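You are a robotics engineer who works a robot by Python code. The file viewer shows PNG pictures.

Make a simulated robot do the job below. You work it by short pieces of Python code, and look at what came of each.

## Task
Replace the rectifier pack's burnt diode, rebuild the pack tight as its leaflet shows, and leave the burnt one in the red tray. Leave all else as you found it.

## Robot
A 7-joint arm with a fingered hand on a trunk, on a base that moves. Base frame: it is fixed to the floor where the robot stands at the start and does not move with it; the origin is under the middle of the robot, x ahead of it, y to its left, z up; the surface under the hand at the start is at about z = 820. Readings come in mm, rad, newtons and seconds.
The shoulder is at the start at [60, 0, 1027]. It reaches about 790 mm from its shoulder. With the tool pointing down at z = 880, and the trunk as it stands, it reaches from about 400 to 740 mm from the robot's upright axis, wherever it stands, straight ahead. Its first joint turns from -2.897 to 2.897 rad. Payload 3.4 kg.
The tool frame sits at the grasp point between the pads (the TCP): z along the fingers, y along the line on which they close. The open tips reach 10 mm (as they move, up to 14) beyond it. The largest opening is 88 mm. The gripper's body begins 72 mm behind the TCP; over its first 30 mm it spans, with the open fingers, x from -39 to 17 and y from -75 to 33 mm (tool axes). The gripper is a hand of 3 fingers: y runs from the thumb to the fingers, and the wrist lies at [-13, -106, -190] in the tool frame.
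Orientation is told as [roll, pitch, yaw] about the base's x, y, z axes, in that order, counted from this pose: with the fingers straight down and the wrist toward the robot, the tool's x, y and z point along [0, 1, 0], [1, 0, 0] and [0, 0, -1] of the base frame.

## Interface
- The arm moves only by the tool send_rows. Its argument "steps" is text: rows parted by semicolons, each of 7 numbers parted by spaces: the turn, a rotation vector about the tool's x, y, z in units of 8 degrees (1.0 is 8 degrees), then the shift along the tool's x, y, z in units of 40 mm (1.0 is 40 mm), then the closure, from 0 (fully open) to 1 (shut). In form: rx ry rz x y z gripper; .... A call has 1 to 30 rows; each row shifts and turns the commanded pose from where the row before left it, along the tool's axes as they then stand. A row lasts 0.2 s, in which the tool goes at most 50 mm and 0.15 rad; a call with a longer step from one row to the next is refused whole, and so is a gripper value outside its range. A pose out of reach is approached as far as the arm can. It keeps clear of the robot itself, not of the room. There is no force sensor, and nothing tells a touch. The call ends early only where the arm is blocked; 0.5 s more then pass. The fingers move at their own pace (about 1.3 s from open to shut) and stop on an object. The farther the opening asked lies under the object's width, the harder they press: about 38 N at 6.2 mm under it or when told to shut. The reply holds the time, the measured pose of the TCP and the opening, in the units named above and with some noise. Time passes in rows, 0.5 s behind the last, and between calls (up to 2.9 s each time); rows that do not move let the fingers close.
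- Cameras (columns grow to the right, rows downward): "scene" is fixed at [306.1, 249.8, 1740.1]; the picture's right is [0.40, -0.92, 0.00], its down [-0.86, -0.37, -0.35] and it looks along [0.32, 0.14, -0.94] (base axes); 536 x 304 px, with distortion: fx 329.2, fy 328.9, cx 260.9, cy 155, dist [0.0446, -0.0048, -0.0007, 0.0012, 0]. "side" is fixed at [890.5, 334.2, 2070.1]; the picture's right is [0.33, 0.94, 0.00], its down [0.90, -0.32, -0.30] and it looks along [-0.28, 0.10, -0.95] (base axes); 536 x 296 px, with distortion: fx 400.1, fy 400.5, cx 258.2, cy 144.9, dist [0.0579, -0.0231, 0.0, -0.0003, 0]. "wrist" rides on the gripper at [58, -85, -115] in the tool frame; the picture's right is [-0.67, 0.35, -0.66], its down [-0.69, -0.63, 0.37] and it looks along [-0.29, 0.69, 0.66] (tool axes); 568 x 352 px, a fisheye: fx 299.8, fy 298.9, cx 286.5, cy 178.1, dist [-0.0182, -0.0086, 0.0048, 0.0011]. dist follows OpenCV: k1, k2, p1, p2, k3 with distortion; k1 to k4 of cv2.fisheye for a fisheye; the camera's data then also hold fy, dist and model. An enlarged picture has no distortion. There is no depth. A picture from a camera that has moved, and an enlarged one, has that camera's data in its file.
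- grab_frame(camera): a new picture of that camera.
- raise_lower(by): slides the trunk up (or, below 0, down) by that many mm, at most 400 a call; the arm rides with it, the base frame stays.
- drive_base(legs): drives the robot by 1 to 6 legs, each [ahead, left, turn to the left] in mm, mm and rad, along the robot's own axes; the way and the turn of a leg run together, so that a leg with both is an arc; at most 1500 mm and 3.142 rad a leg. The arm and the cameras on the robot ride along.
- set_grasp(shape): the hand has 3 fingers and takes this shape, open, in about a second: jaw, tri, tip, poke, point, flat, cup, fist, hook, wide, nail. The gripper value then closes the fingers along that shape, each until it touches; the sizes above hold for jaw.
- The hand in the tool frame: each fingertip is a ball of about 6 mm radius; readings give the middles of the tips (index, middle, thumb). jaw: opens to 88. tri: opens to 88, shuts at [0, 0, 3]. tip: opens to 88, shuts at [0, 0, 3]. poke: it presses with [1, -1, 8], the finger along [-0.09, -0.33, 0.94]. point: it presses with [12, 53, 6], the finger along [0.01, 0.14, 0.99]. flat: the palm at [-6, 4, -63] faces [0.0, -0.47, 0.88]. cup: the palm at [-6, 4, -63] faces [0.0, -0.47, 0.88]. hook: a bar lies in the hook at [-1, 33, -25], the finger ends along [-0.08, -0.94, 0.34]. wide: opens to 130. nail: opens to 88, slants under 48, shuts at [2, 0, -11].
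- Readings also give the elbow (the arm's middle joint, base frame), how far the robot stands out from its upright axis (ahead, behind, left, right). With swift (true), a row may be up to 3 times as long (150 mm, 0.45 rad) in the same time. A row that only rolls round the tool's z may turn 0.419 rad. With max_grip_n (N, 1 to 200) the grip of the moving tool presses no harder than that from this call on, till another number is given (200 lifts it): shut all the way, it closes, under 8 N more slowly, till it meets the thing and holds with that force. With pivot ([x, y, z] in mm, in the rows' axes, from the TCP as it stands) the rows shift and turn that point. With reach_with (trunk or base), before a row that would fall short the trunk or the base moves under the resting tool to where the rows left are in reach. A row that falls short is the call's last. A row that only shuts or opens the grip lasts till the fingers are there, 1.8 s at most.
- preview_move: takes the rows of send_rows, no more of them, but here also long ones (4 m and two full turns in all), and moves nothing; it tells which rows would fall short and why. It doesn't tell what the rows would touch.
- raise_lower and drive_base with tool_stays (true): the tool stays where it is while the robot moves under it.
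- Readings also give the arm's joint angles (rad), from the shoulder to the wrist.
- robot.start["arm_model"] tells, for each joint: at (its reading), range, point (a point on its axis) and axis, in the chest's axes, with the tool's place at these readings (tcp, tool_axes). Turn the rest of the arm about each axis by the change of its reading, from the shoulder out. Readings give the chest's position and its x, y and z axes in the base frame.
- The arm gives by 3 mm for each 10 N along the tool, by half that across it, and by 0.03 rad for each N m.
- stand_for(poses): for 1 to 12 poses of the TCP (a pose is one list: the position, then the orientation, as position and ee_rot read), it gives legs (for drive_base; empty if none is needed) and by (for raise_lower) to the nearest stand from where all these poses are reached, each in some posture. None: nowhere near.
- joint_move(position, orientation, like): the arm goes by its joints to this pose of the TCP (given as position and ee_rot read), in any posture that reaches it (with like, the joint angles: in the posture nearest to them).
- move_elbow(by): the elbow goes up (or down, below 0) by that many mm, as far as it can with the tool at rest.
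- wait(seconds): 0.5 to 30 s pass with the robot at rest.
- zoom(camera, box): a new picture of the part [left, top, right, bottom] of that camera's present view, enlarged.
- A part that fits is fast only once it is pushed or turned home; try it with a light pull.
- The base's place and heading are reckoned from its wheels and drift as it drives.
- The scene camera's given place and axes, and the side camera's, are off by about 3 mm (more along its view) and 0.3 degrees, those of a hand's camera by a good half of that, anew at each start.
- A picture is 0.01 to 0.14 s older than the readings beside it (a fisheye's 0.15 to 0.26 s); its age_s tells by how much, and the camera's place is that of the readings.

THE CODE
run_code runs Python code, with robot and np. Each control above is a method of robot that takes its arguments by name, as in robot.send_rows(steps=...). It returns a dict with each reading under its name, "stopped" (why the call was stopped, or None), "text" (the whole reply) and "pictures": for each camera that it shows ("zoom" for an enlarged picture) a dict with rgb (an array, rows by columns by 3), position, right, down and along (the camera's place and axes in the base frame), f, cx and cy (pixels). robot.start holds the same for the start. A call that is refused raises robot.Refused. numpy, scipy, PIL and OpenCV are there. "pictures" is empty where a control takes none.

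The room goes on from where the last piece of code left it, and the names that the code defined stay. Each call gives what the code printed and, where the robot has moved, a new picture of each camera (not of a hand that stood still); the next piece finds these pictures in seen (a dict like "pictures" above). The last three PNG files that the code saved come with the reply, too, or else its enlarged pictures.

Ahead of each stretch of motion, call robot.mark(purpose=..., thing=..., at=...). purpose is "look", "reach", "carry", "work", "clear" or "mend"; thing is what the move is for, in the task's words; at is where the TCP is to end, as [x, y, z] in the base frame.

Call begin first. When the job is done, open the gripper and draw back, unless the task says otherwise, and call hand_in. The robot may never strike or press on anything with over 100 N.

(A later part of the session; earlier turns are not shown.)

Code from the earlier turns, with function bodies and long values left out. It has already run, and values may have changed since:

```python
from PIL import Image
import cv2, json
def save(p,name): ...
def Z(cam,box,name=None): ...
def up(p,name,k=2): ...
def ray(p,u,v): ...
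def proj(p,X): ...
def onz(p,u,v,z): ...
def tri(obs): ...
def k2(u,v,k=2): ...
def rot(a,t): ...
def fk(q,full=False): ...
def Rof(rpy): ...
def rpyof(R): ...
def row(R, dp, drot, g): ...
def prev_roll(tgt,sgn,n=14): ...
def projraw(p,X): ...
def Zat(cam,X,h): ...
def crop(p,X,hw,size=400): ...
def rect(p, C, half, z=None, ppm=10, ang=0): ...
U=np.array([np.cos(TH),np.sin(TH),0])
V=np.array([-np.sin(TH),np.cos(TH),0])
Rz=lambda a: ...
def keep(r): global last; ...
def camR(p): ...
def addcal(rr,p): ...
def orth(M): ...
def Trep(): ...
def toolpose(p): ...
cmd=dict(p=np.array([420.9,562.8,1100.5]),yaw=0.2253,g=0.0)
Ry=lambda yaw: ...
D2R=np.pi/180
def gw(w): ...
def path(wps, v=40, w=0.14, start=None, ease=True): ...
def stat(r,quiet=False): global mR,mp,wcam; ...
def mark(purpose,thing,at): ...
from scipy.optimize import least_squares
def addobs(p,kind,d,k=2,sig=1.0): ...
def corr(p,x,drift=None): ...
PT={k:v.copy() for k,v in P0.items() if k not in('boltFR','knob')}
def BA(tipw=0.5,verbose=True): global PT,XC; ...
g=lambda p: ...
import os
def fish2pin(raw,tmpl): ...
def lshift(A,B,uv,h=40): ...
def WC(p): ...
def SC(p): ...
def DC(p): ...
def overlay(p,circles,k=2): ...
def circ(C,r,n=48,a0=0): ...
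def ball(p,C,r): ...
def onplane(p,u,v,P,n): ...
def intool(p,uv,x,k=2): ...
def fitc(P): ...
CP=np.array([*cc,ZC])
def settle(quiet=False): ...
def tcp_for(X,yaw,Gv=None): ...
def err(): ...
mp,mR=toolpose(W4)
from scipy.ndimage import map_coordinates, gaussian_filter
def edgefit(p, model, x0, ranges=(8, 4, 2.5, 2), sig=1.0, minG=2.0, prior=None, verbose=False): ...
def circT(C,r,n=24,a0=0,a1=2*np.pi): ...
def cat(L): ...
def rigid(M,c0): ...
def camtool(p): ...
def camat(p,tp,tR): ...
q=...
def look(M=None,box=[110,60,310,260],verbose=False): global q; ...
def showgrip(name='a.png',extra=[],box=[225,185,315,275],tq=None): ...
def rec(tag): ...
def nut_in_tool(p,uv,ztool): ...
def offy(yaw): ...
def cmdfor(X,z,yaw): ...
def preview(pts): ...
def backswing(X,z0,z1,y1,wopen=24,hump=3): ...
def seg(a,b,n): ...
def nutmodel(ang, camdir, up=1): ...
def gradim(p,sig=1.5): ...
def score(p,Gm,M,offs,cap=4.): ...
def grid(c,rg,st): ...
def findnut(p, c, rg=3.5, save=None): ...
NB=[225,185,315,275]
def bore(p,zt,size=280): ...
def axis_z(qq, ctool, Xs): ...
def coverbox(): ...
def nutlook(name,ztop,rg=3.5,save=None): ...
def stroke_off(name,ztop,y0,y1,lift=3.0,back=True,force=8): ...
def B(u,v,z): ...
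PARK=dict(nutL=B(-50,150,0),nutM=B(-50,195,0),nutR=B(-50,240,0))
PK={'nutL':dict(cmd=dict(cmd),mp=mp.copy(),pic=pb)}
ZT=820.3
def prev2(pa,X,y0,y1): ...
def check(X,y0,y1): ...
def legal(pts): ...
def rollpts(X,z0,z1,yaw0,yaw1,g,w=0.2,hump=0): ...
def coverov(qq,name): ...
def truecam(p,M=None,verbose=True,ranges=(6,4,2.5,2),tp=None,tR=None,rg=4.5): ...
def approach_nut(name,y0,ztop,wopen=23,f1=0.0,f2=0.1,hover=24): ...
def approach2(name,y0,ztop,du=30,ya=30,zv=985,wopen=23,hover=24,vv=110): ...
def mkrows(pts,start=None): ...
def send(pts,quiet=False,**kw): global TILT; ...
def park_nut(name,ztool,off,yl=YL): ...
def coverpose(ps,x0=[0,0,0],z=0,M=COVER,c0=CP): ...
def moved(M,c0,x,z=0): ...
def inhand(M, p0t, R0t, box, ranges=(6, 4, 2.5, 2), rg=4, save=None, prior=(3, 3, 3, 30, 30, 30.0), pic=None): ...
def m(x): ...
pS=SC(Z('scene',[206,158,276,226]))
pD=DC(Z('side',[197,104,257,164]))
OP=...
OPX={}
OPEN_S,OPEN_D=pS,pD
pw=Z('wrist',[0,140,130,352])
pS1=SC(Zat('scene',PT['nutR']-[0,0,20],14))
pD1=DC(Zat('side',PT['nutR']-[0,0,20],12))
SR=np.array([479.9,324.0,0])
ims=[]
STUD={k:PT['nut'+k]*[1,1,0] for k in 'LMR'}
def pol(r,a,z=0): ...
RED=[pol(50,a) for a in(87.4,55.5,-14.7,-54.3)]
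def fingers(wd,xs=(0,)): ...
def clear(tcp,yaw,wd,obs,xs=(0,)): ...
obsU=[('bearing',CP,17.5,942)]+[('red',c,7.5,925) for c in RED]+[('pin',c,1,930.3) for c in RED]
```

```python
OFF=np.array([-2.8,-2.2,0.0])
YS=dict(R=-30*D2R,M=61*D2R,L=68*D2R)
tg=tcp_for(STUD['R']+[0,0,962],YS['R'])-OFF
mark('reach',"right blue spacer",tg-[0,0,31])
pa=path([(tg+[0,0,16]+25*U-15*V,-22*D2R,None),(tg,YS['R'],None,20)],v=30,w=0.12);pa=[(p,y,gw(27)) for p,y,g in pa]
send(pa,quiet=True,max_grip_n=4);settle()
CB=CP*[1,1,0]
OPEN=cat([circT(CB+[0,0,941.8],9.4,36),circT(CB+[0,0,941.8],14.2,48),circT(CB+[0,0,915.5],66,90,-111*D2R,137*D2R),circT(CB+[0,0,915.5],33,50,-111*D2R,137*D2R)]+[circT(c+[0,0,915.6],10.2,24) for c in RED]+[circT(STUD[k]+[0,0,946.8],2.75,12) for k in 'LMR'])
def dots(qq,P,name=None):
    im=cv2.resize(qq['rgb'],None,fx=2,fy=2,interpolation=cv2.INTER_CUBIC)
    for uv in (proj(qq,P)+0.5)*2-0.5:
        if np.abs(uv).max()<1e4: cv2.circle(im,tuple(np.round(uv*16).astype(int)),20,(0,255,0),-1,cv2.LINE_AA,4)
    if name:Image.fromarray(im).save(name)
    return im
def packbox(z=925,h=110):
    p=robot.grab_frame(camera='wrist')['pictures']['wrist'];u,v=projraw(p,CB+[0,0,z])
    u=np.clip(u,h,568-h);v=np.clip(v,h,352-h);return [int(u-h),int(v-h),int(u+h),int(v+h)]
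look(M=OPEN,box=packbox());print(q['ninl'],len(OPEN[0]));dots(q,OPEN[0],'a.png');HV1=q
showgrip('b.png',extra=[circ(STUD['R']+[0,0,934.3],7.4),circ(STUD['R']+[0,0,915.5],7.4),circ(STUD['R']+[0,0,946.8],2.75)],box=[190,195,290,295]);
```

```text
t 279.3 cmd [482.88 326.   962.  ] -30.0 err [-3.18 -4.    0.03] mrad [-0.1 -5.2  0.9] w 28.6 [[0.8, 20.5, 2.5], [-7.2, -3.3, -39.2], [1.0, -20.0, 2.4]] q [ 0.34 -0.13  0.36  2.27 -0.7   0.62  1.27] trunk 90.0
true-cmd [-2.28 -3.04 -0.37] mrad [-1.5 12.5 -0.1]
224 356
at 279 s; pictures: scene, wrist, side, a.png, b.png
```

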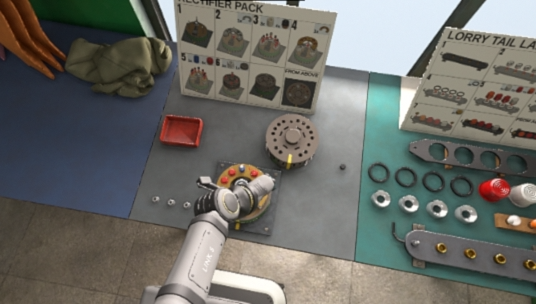

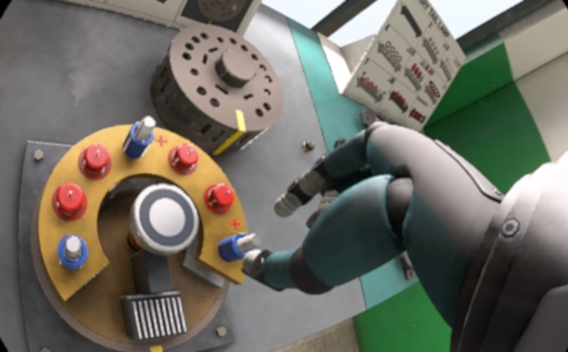

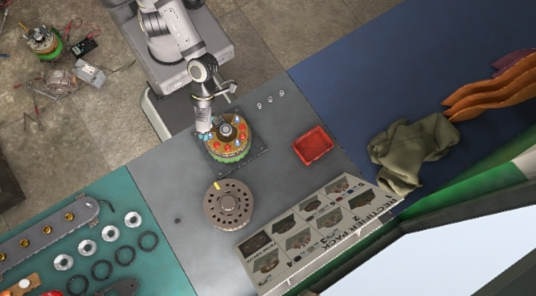

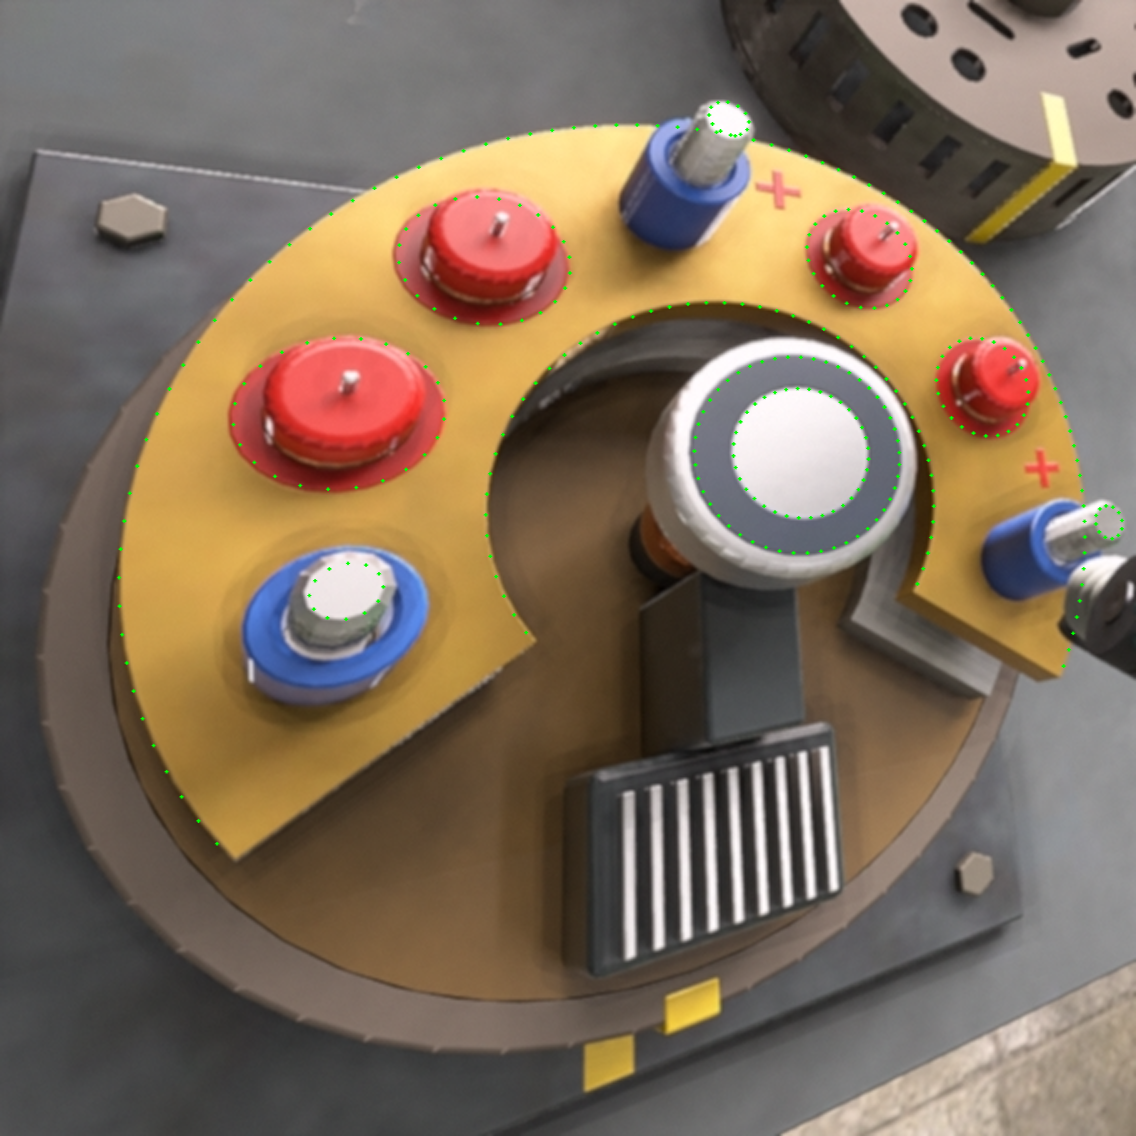

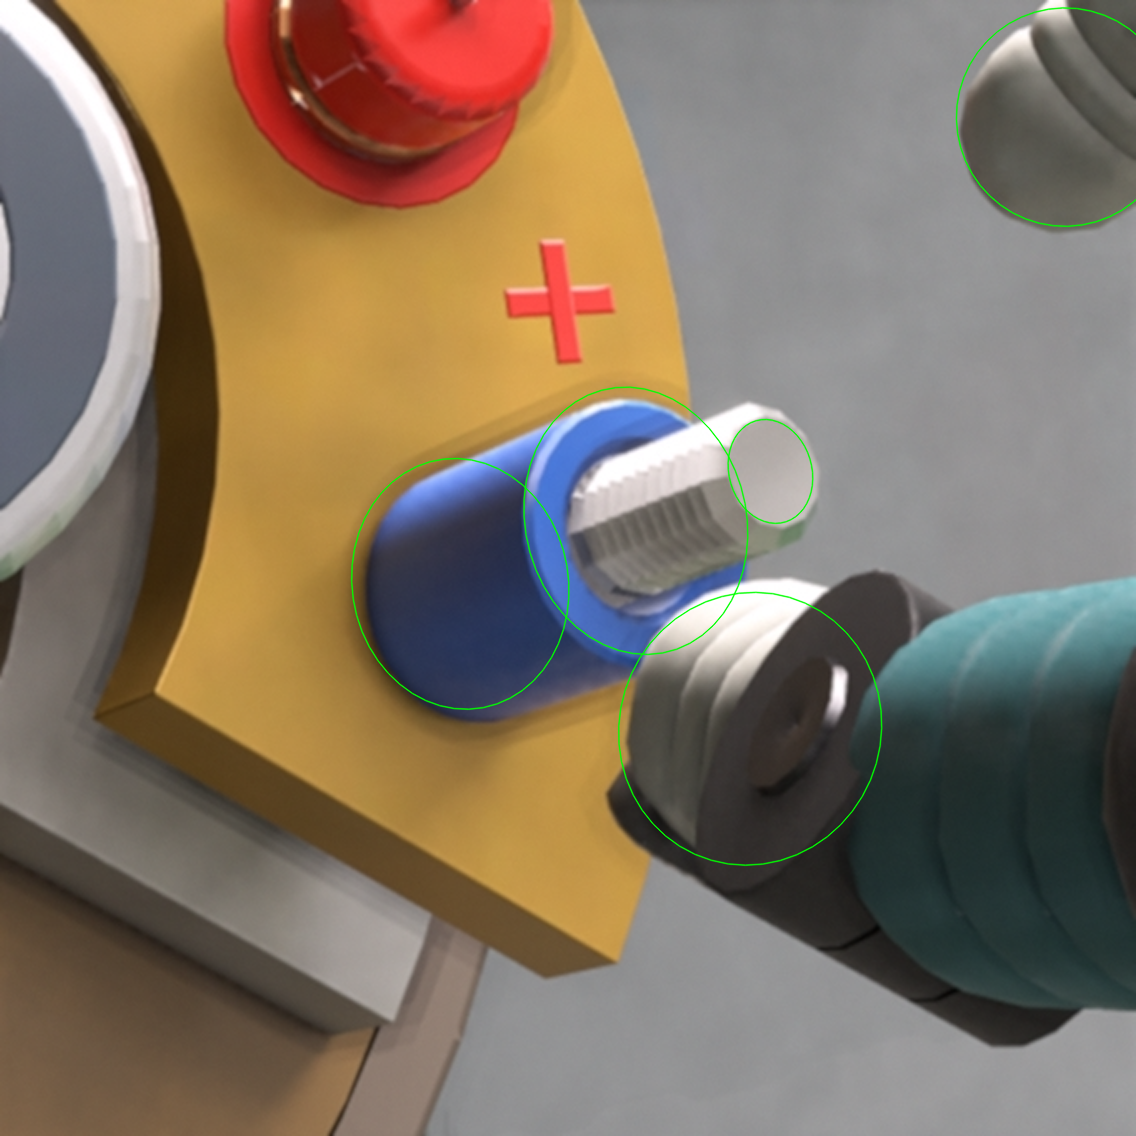

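```python
def edges(p,img,P,T,rg,minG=2.0):
    H,W=img.shape[:2];uv=proj(p,P);t=proj(p,P+0.05*T)-uv;t/=np.linalg.norm(t,axis=1)[:,None]+1e-12;n=np.c_[-t[:,1],t[:,0]]
    s=np.arange(-rg-0.5,rg+0.51,0.25);S=uv[:,None,:]+s[None,:,None]*n[:,None,:]
    ok=(S[...,0].min(1)>1)&(S[...,0].max(1)<W-2)&(S[...,1].min(1)>1)&(S[...,1].max(1)<H-2)
    I=np.stack([map_coordinates(img[...,c],[S[...,1],S[...,0]],order=1,mode='nearest') for c in range(3)],-1)
    g=np.linalg.norm(I[:,4:]-I[:,:-4],axis=-1)/np.sqrt(3);sc=s[2:-2];ar=np.arange(len(P))
    k=(g*np.exp(-0.5*(sc/rg)**2)).argmax(1)
    for _ in range(6):
        kk=np.clip(k[:,None]+[-1,0,1],0,len(sc)-1);k=kk[ar,g[ar[:,None],kk].argmax(1)]
    ok&=(g[ar,k]>minG)&(k>0)&(k<len(sc)-1)
    return uv+sc[k][:,None]*n,n,ok
def multifit(cams,model,x0,prior,ranges=(4,3,2,2),verbose=True):
    imgs=[np.stack([gaussian_filter(p['rgb'][...,c].astype(float),1.0) for c in range(3)],-1) for p in cams];x=np.array(x0,float)
    for rg in ranges:
        E=[edges(p,im,P,T,rg) for p,im,(P,T) in zip(cams,imgs,model(x))]
        def f(x):
            return np.concatenate([((proj(p,P)-e[0])*e[1]).sum(1)[e[2]] for p,(P,T),e in zip(cams,model(x),E)]+[(x-x0)/prior])
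        so=least_squares(f,x,loss='cauchy',f_scale=max(0.5,rg/4));x=so.x
    if verbose:print('multifit',x,[(int(e[2].sum()),len(e[2])) for e in E],'med',np.median(np.abs(so.fun)).round(2))
    return x
BC=np.mean([PT[b] for b in('boltFL','boltFR','boltBR','boltBL')],0);d=PT['boltBL']-PT['boltFL']+PT['boltBR']-PT['boltFR'];THB=np.arctan2(d[1],d[0]);print(BC,THB/D2R)
Ub=np.array([np.cos(THB),np.sin(THB),0]);Vb=np.array([-np.sin(THB),np.cos(THB),0])
def baseplate(h=90,z=828,th=THB):
    ub=np.array([np.cos(th),np.sin(th),0]);vb=np.array([-np.sin(th),np.cos(th),0])
    cs=[CB+h*(a*ub+b*vb)+[0,0,z] for a,b in((1,1),(-1,1),(-1,-1),(1,-1),(1,1))]
    return [seg(cs[i],cs[i+1],20) for i in range(4)]
def openmodel(g):
    zb,zp,zs,ro,ri,rr,r1,r2,rs,h,zbp,th=g[:12]
    fix=[circT(CB+[0,0,zb],r1,36),circT(CB+[0,0,zb],r2,48)]+[circT(STUD[k]+[0,0,zs],rs,12) for k in 'LMR']+baseplate(h,zbp,THB+th/1000)
    c=CB+[g[12],g[13],0];a=g[14:18]
    pl=[circT(c+[0,0,zp],ro,90,-111*D2R,137*D2R),circT(c+[0,0,zp],ri,50,-111*D2R,137*D2R)]+[circT(c+[50*np.cos(t*D2R),50*np.sin(t*D2R),zp+0.1],rr,24) for t in a]
    return fix,pl
g0=np.array([941.8,915.8,946.8,66,33,10.2,9.4,14.2,2.75,90,828,0,0,0,87.4,55.5,-14.7,-54.3])
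gp=np.array([2,2,1,1,1,.5,.5,.5,.3,2,2,5,1,1,1,1,1,1.])
cw=camat(HV1['pw'],HV1['tp'],mR)
def model(x):
    f_,p_=openmodel(x[6:]);M=cat(f_+p_)
    return [rigid(M,HV1['tp'])(x[:6]),M,M]
x=multifit([cw,OPEN_S,OPEN_D],model,np.r_[np.zeros(6),g0],np.r_[2,2,2,4,4,4,gp],ranges=(6,4,3,2,2))
GO=x[6:];fx_,pl_=openmodel(GO);OPEN=cat(fx_+pl_);FIXM=cat(fx_)
look(M=OPEN,box=packbox());print(q['ninl']);dots(q,OPEN[0],'a.png');
```

```text
[483.7  373.51 831.54] 12.864623547392622
multifit [  0.27   0.09  -0.32  -0.48  -5.24  -1.26 941.94 916.45 947.2   65.88
  32.84  10.35   9.51  14.66   3.07  91.59 828.19   0.82   0.37   0.1
  88.22  56.29 -14.89 -54.99] [(368, 436), (402, 436), (397, 436)] med 0.26
true-cmd [-2.54 -3.13 -0.05] mrad [ 0.4 -0.   2.4]
345
at 279 s; pictures: a.png
```

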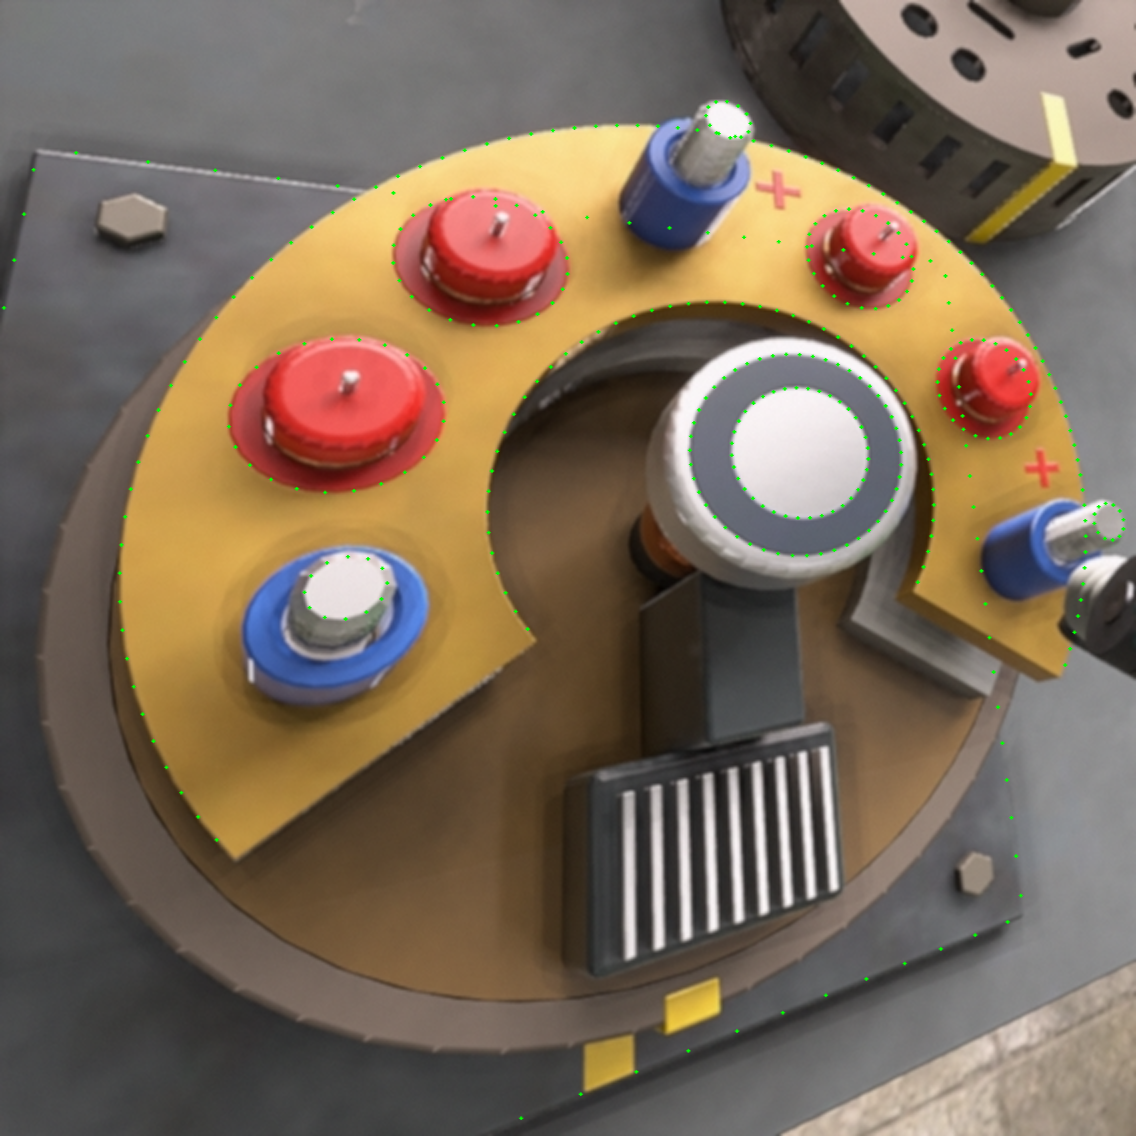

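```python
def cylmodel(r,ri,h,camdir,up=1):
    L=[circT([0,0,0],r,32)]+([circT([0,0,0],ri,16,camdir-1.4,camdir+1.4)] if ri else [])+[circT([0,0,-h*up],r,16,camdir-1.4,camdir+1.4)]
    for s in(1,-1):
        e=r*np.array([np.cos(camdir+s*np.pi/2),np.sin(camdir+s*np.pi/2),0]);L.append(seg(e,e+[0,0,-h*up],8))
    return cat(L)
def findcyl(qq,c,r=7.4,ri=4.7,h=18,rg=3,save=None,up=1,free=False):
    c=np.array(c,float);camdir=np.arctan2(qq['position'][1]-c[1],qq['position'][0]-c[0]);M=cylmodel(r,ri,h,camdir,up)
    Gm=gradim(qq);offs=grid(c,rg,0.2);s=score(qq,Gm,M,offs);c1=offs[s.argmax()]
    if free:
        def m(x):
            P,T=cylmodel(x[2],ri,x[3],camdir,up);return P+[x[0],x[1],c[2]],T
        x,n=edgefit(qq,m,[*c1[:2],r,h],ranges=(4,3,2));print('r,h',x[2:]);M=cylmodel(x[2],ri,x[3],camdir,up)
    else: x,n=edgefit(qq,lambda x:(M[0]+[x[0],x[1],c[2]],M[1]),c1[:2],ranges=(3,2))
    X=np.array([x[0],x[1],c[2]])
    if save:dots(qq,M[0]+X,save)
    return X,round(float(s.max()),2)
HB=[190,195,290,295]
def wq(box): return camat(Z('wrist',box),q['tp'],q['tR'])
X,s=findcyl(wq(HB),STUD['R']+[0,0,934.5],free=True,save='a.png');print(X,s,X-STUD['R'])
def descend_grip(X,ztcp,g,force,thing,zstick=0.6,v=12):
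    off=q['tp']-cmd['p']+[0,0,zstick]
    tg=tcp_for([X[0],X[1],ztcp],cmd['yaw'])-off;y=cmd['yaw'];p0=cmd['p'];mid=tg+[0,0,(p0[2]-tg[2])*0.6]
    mark('reach',thing,tg)
    send(path([(mid,None,None,v),(tg,None,None,v)])+[(tg,y,cmd['g']),(tg,y,g)],quiet=True,max_grip_n=force);settle()
descend_grip(X,931.0,gw(11.5),4,"right blue spacer")
look(M=OPEN,box=packbox());print(q['ninl'])
qq=wq(NB);X2,s=findcyl(qq,X,save='b.png');print(X2,s,'in tool',q['tR'].T@(X2-q['tp']))
```

```text
r,h [ 7.47 17.32]
[479.27 323.82 934.5 ] 3.35 [ -0.6   -0.21 934.5 ]
t 282.5 cmd [482.02 326.72 930.45] -30.0 err [-3.43 -3.69 -0.55] mrad [ 0.2 -4.9  3.1] w 13.7 [[1.5, 12.5, 3.2], [-7.2, -2.7, -46.1], [0.3, -12.0, 2.1]] q [ 0.36 -0.07  0.38  2.32 -0.85  0.56  1.44] trunk 90.0
true-cmd [-3.17 -2.95  0.51] mrad [-0.7  0.7  2.6]
266
[480.61 323.6  934.5 ] 2.57 in tool [ 0.72  1.62 -3.53]
at 283 s; pictures: scene, wrist, side, a.png, b.png
```

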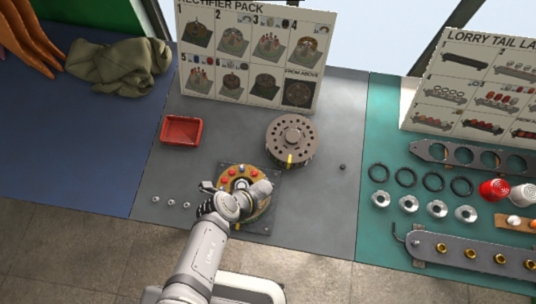

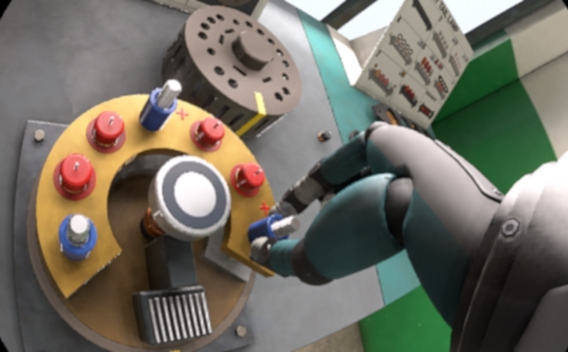

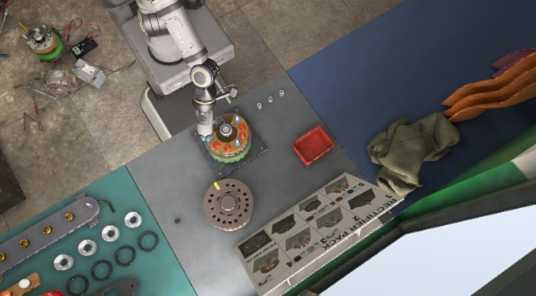

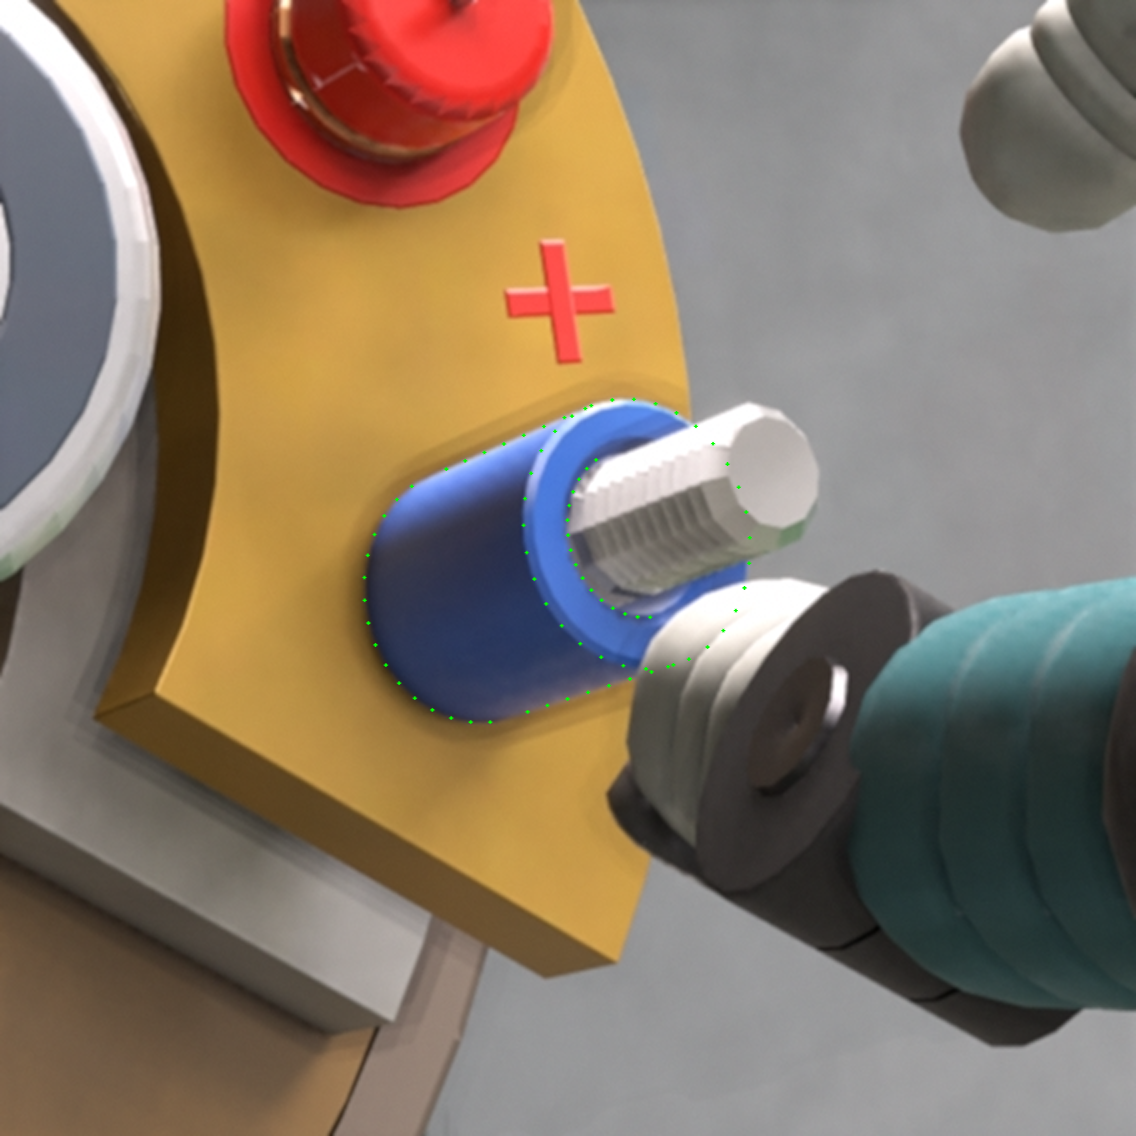

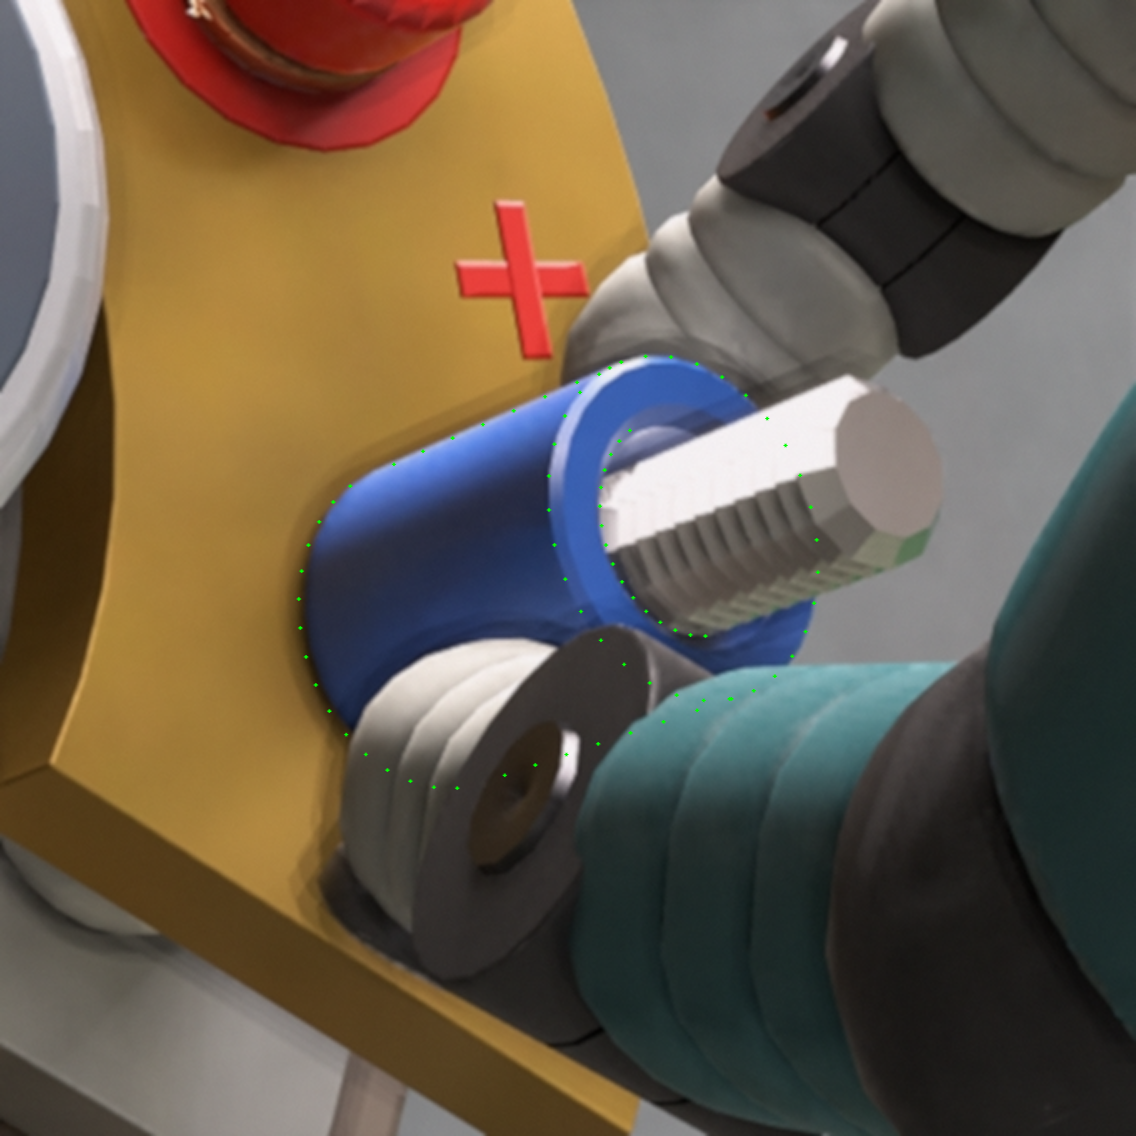

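```python
PARK.update(spR=B(40,150,0),spM=B(40,195,0),spL=B(40,240,0))
YP=35*D2R
def park_small(name,thing,zbot,off,lift=42,yl=YP,wopen=27):
    tg=PARK[name]+[0,0,ZT+zbot-0.6]-np.array(off)
    p0=cmd['p'].copy();dxy=(tg-p0)*[1,1,0];y0=cmd['yaw']
    wps=[(p0+[0,0,8],None,None,6),(p0+[0,0,lift-6],None,None,12),(p0+[0,0,lift+4]+0.06*dxy,y0+(yl-y0)*0.05,None,20),(tg*[1,1,0]-0.15*dxy+[0,0,p0[2]+lift],y0+(yl-y0)*0.8,None),(tg*[1,1,0]+[0,0,915],yl,None),(tg+[0,0,16],None,None),(tg+[0,0,4],None,None,10),(tg,None,None,3)]
    pc=path(wps,v=38,w=0.145);print(len(pc),preview(pc[-30:]))
    mark('carry',thing,tg)
    send(pc+[(tg,yl,cmd['g'])])
    pa=Z('wrist',NB)
    mark('clear',thing,tg)
    send([(tg,yl,gw(wopen))],quiet=True);settle()
    pb=Z('wrist',NB)
    Image.fromarray(np.hstack([pa['rgb'],pb['rgb']])).save('a.png')
    PK[name]=dict(cmd=dict(cmd),mp=mp.copy(),pic=pb)
park_small('spR',"right blue spacer",14.5,[-2.8,-3,0.3])
```

```text
18 every row is in reach
t 286.5 cmd [491.07 531.73 833.9 ] 35.0 err [-2.2  -3.94 -0.52] mrad [-2.5  1.2 -2.3] w 13.4 [[0.6, 13.3, 2.6], [-7.2, -3.1, -45.7], [0.1, -10.2, 2.7]] q [-0.09  0.4   0.2   2.12 -0.14 -0.01  0.  ] trunk 90.0
t 288.3 cmd [491.07 531.73 833.9 ] 35.0 err [-2.31 -4.02 -0.63] mrad [-2.7  1.3 -2. ] w 26.2 [[-0.4, 19.3, 2.2], [-7.2, -3.3, -39.9], [0.1, -20.2, 3.0]] q [-0.09  0.4   0.2   2.12 -0.14 -0.01  0.  ] trunk 90.0
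at 288 s; pictures: scene, wrist, side, a.png
```

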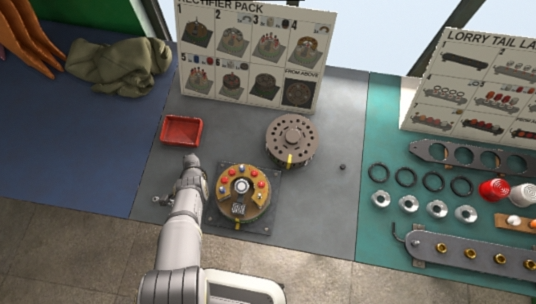

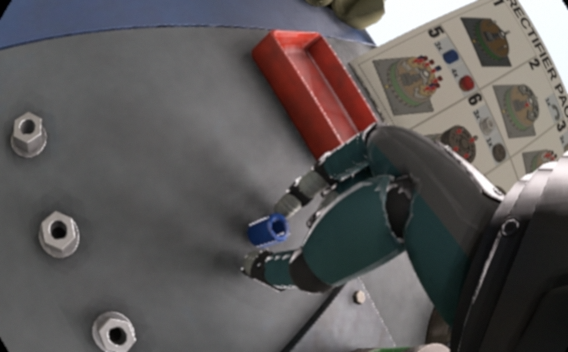

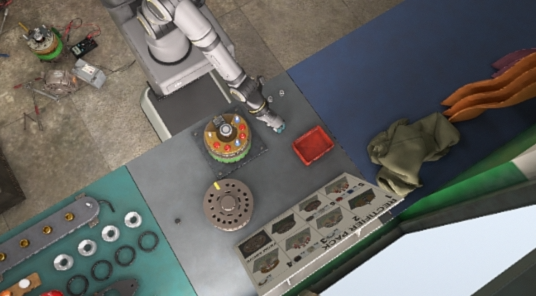

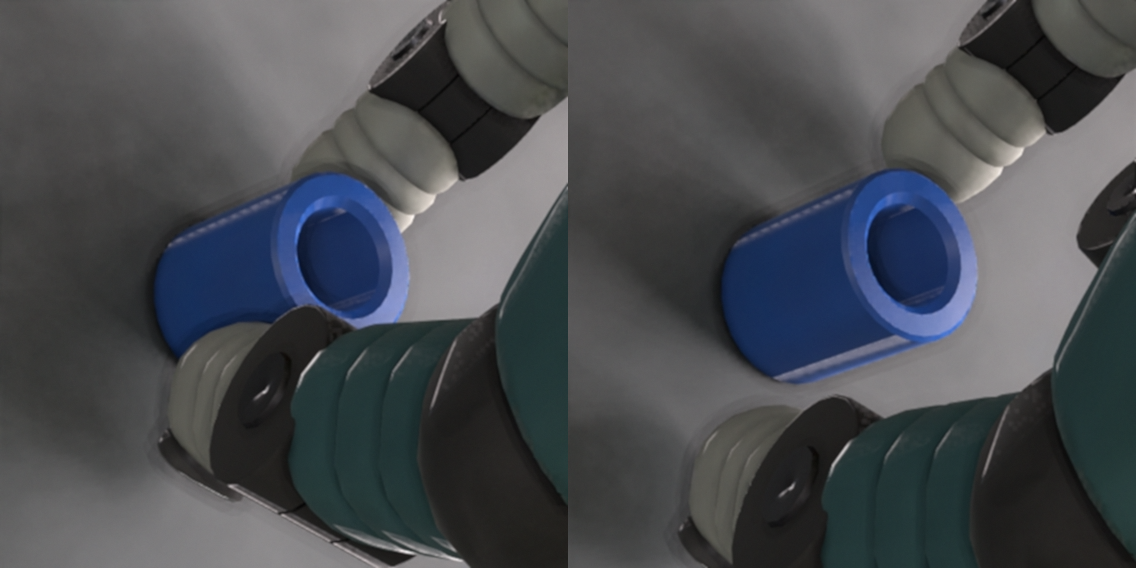

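```python
def goto_pack(X,zhover,yaw,g,thing,zend=None,up1=22,zc=978):
    tg=tcp_for([X[0],X[1],zhover],yaw)-OFF;p0=cmd['p'].copy();y0=cmd['yaw'];dxy=(tg-p0)*[1,1,0];L=np.linalg.norm(dxy)
    wps=[(p0+[0,0,up1],None,None,12),(p0*[1,1,0]+0.08*dxy+[0,0,930],y0+(yaw-y0)*0.25,g),(p0*[1,1,0]+0.35*dxy+[0,0,zc],y0+(yaw-y0)*0.6,None),(tg*[1,1,0]-dxy*12/L+[0,0,zc-4],yaw,None),(tg,None,None,15)]
    pa=path(wps,v=40,w=0.145);print(len(pa),preview(pa[-30:]))
    mark('reach',thing,tg if zend is None else tg*[1,1,0]+[0,0,zend]);send(pa,quiet=True);settle()
def pick_spacer(k,thing):
    goto_pack(STUD[k],962,YS[k],gw(27),thing,931)
    look(M=OPEN,box=packbox());print(q['ninl'])
    X,s=findcyl(wq(HB),STUD[k]+[0,0,934.5],save='a.png');print(X,s,X-STUD[k])
    assert q['ninl']>120 and s>2.0
    descend_grip(X,931.0,gw(11.5),4,thing)
    look(M=OPEN,box=packbox());print(q['ninl'])
    qq=wq(NB);X2,s=findcyl(qq,X,save='b.png');print(X2,s,'in tool',q['tR'].T@(X2-q['tp']))
OFF=np.array([-2.8,-3.1,0.0]);G=np.array([0.2,0.3,0])
pick_spacer('M',"far blue spacer")
```

```text
10 every row is in reach
t 291.2 cmd [531.88 396.7  962.  ] 61.0 err [-3.46 -3.29  0.86] mrad [ 3.8 -0.7 -4.5] w 26.2 [[-0.4, 19.3, 2.2], [-7.2, -3.3, -39.9], [0.1, -20.2, 3.0]] q [ 1.2   0.44  1.16  1.86  0.19  0.72 -1.11] trunk 90.0
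true-cmd [-4.04 -3.89  1.43] mrad [ 1.6 -0.6 -5.6]
318
[528.81 393.73 934.5 ] 3.14 [ -0.24  -0.22 934.5 ]
t 294.3 cmd [532.88 397.26 928.97] 61.0 err [-2.87 -3.62 -0.04] mrad [ 3.6 -1.2 -5.1] w 16.8 [[-0.5, 12.3, 3.0], [-7.0, -2.6, -45.1], [0.2, -12.8, 2.0]] q [ 1.14  0.51  1.1   1.9   0.15  0.63 -1.13] trunk 90.0
true-cmd [-3.61 -4.    1.36] mrad [ 2.6 -0.1 -4.8]
265
[529.02 394.57 934.5 ] 2.61 in tool [ 0.87  1.03 -4.17]
at 294 s; pictures: scene, wrist, side, a.png, b.png
```

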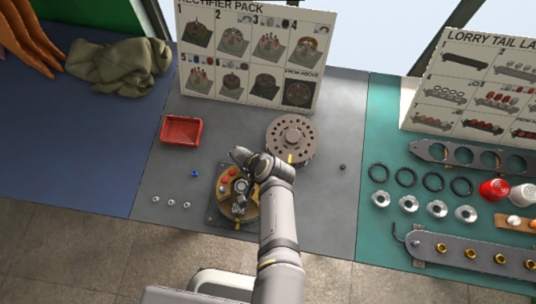

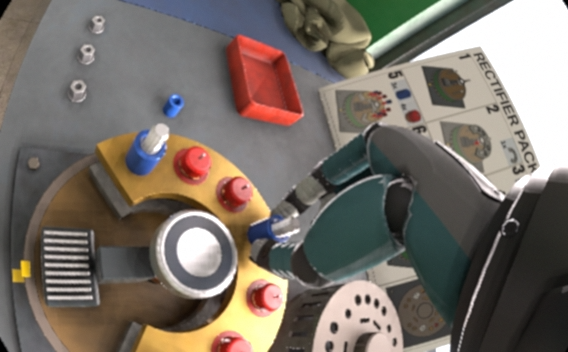

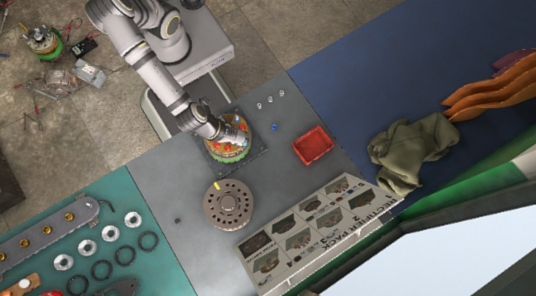

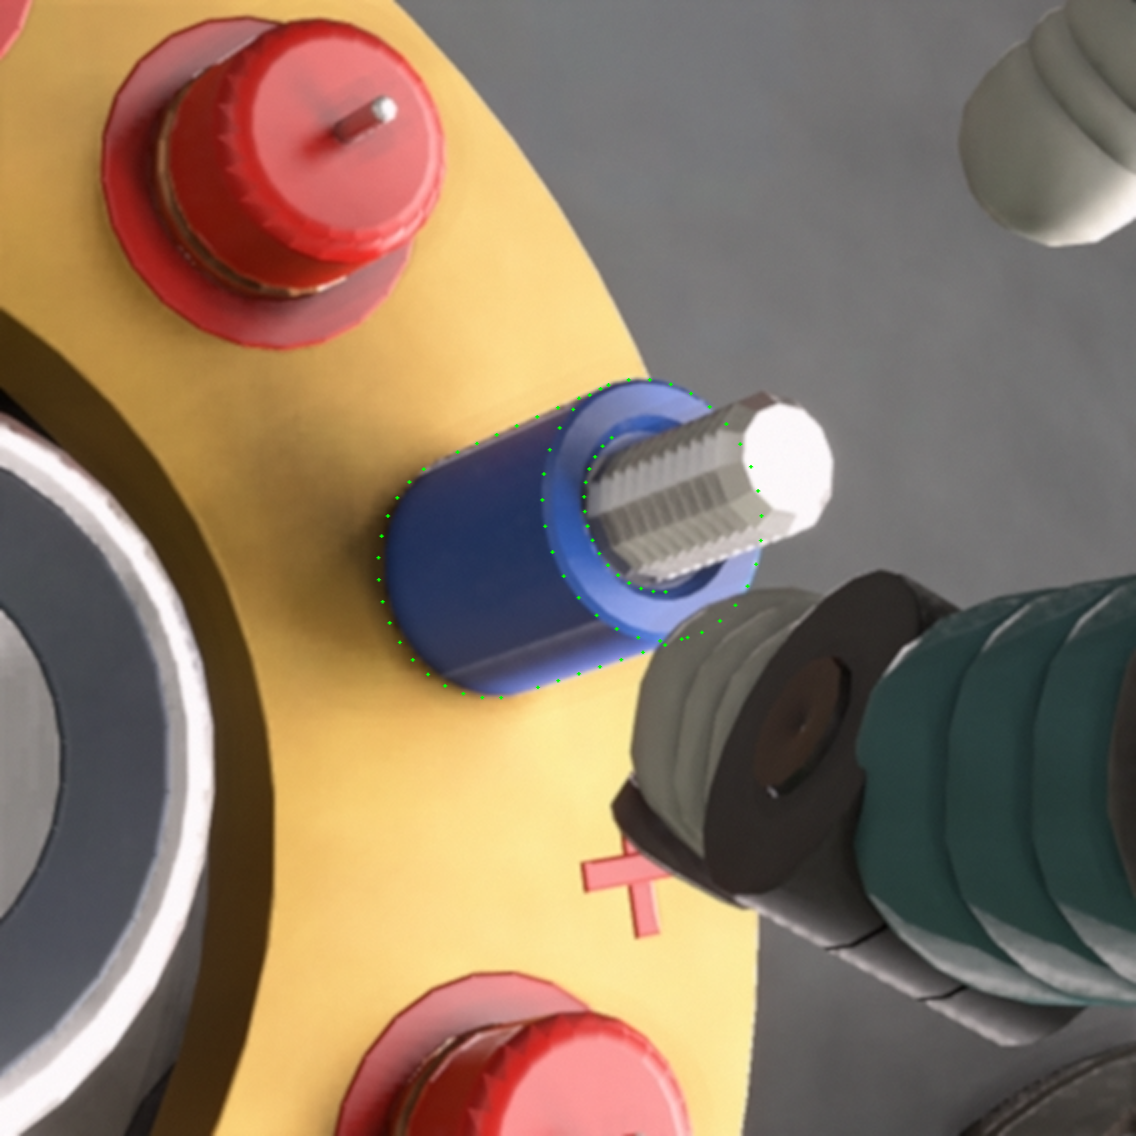

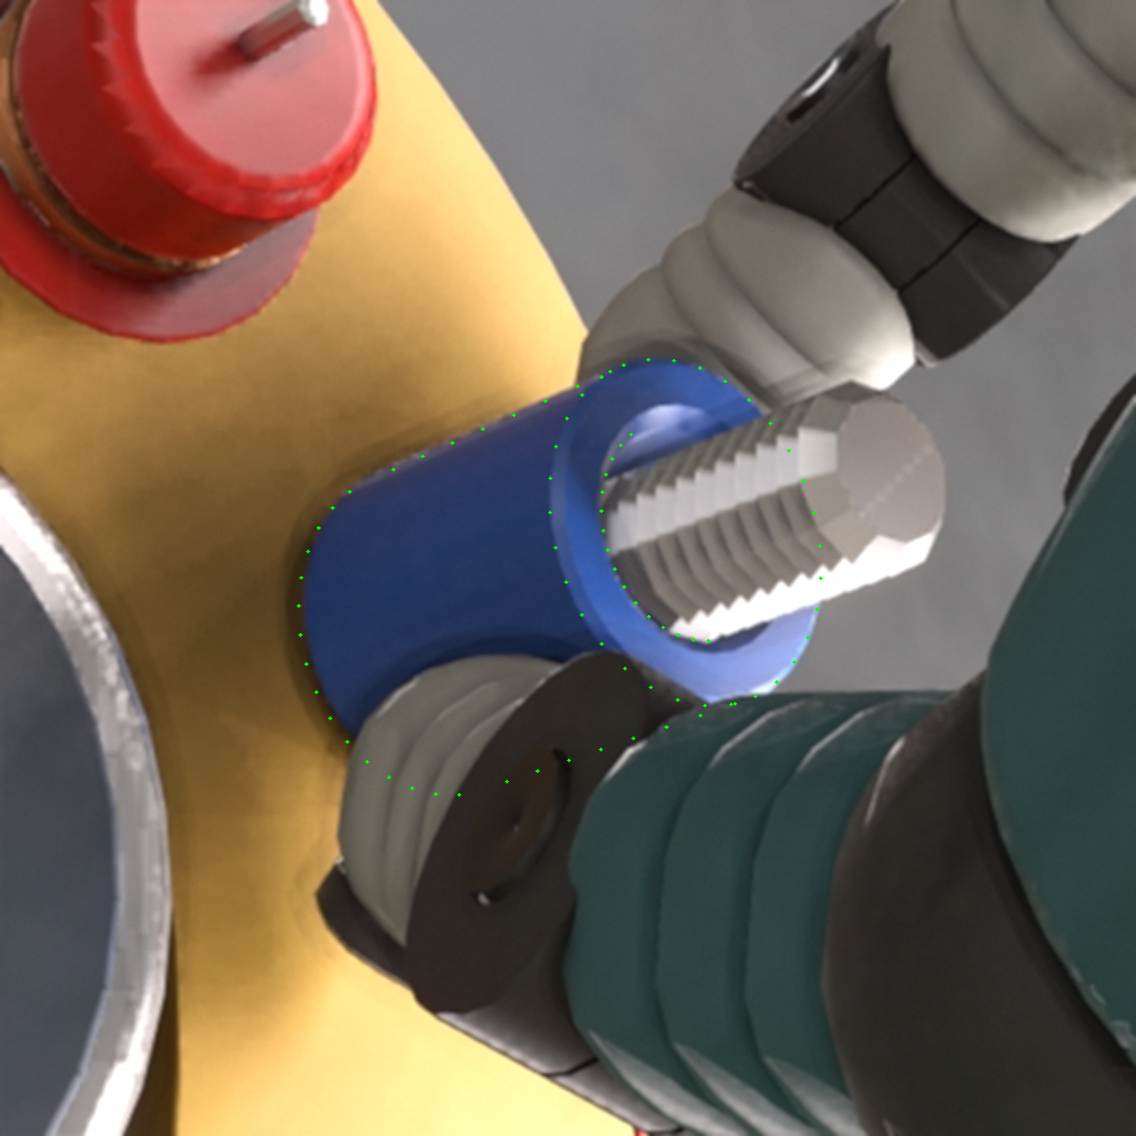

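```python
park_small('spM',"far blue spacer",13.8,[-2.6,-3.6,-0.2])
os.replace('a.png','c.png')
OFF=np.array([-3.2,-3.5,0.7])
pick_spacer('L',"left blue spacer")
```

```text
16 every row is in reach
t 298.0 cmd [480.67 576.16 833.7 ] 35.0 err [-2.11 -3.22  0.79] mrad [-2.4  0.5  2.6] w 13.1 [[-0.5, 12.3, 3.0], [-7.0, -2.6, -45.1], [-0.3, -11.8, 2.4]] q [-0.38  0.43  0.02  2.05 -0.78  0.02  0.78] trunk 90.0
t 299.9 cmd [480.67 576.16 833.7 ] 35.0 err [-1.97 -3.23  0.8 ] mrad [-2.7  0.3  2.5] w 26.2 [[0.3, 19.3, 3.5], [-7.3, -3.0, -39.9], [-0.2, -20.0, 3.8]] q [-0.38  0.43  0.02  2.05 -0.78  0.02  0.78] trunk 90.0
10 every row is in reach
t 302.9 cmd [461.73 419.9  961.3 ] 68.0 err [-3.69 -4.58 -0.44] mrad [-1.8  0.8 -4.4] w 26.2 [[0.3, 19.3, 3.5], [-7.3, -3.0, -39.9], [-0.2, -20.0, 3.8]] q [ 1.55  0.73  1.7   2.11 -0.34  0.72 -0.72] trunk 90.0
true-cmd [-4.15 -4.53  0.42] mrad [-1.7  3.2 -2. ]
188
[457.69 416.44 934.5 ] 3.44 [ -0.77  -0.32 934.5 ]
t 305.8 cmd [461.91 420.62 929.98] 68.0 err [-1.63 -4.23  0.48] mrad [-2.2  1.7 -3.4] w 11.4 [[0.2, 11.5, 3.7], [-7.0, -2.8, -43.5], [0.3, -12.4, 1.7]] q [ 1.49  0.75  1.6   2.14 -0.37  0.63 -0.74] trunk 90.0
true-cmd [-2.51 -4.23  1.19] mrad [-0.7  1.1 -6. ]
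154
[458.77 417.75 934.5 ] 2.33 in tool [ 1.1   1.01 -3.33]
at 306 s; pictures: scene, wrist, side, c.png, a.png, b.png
```

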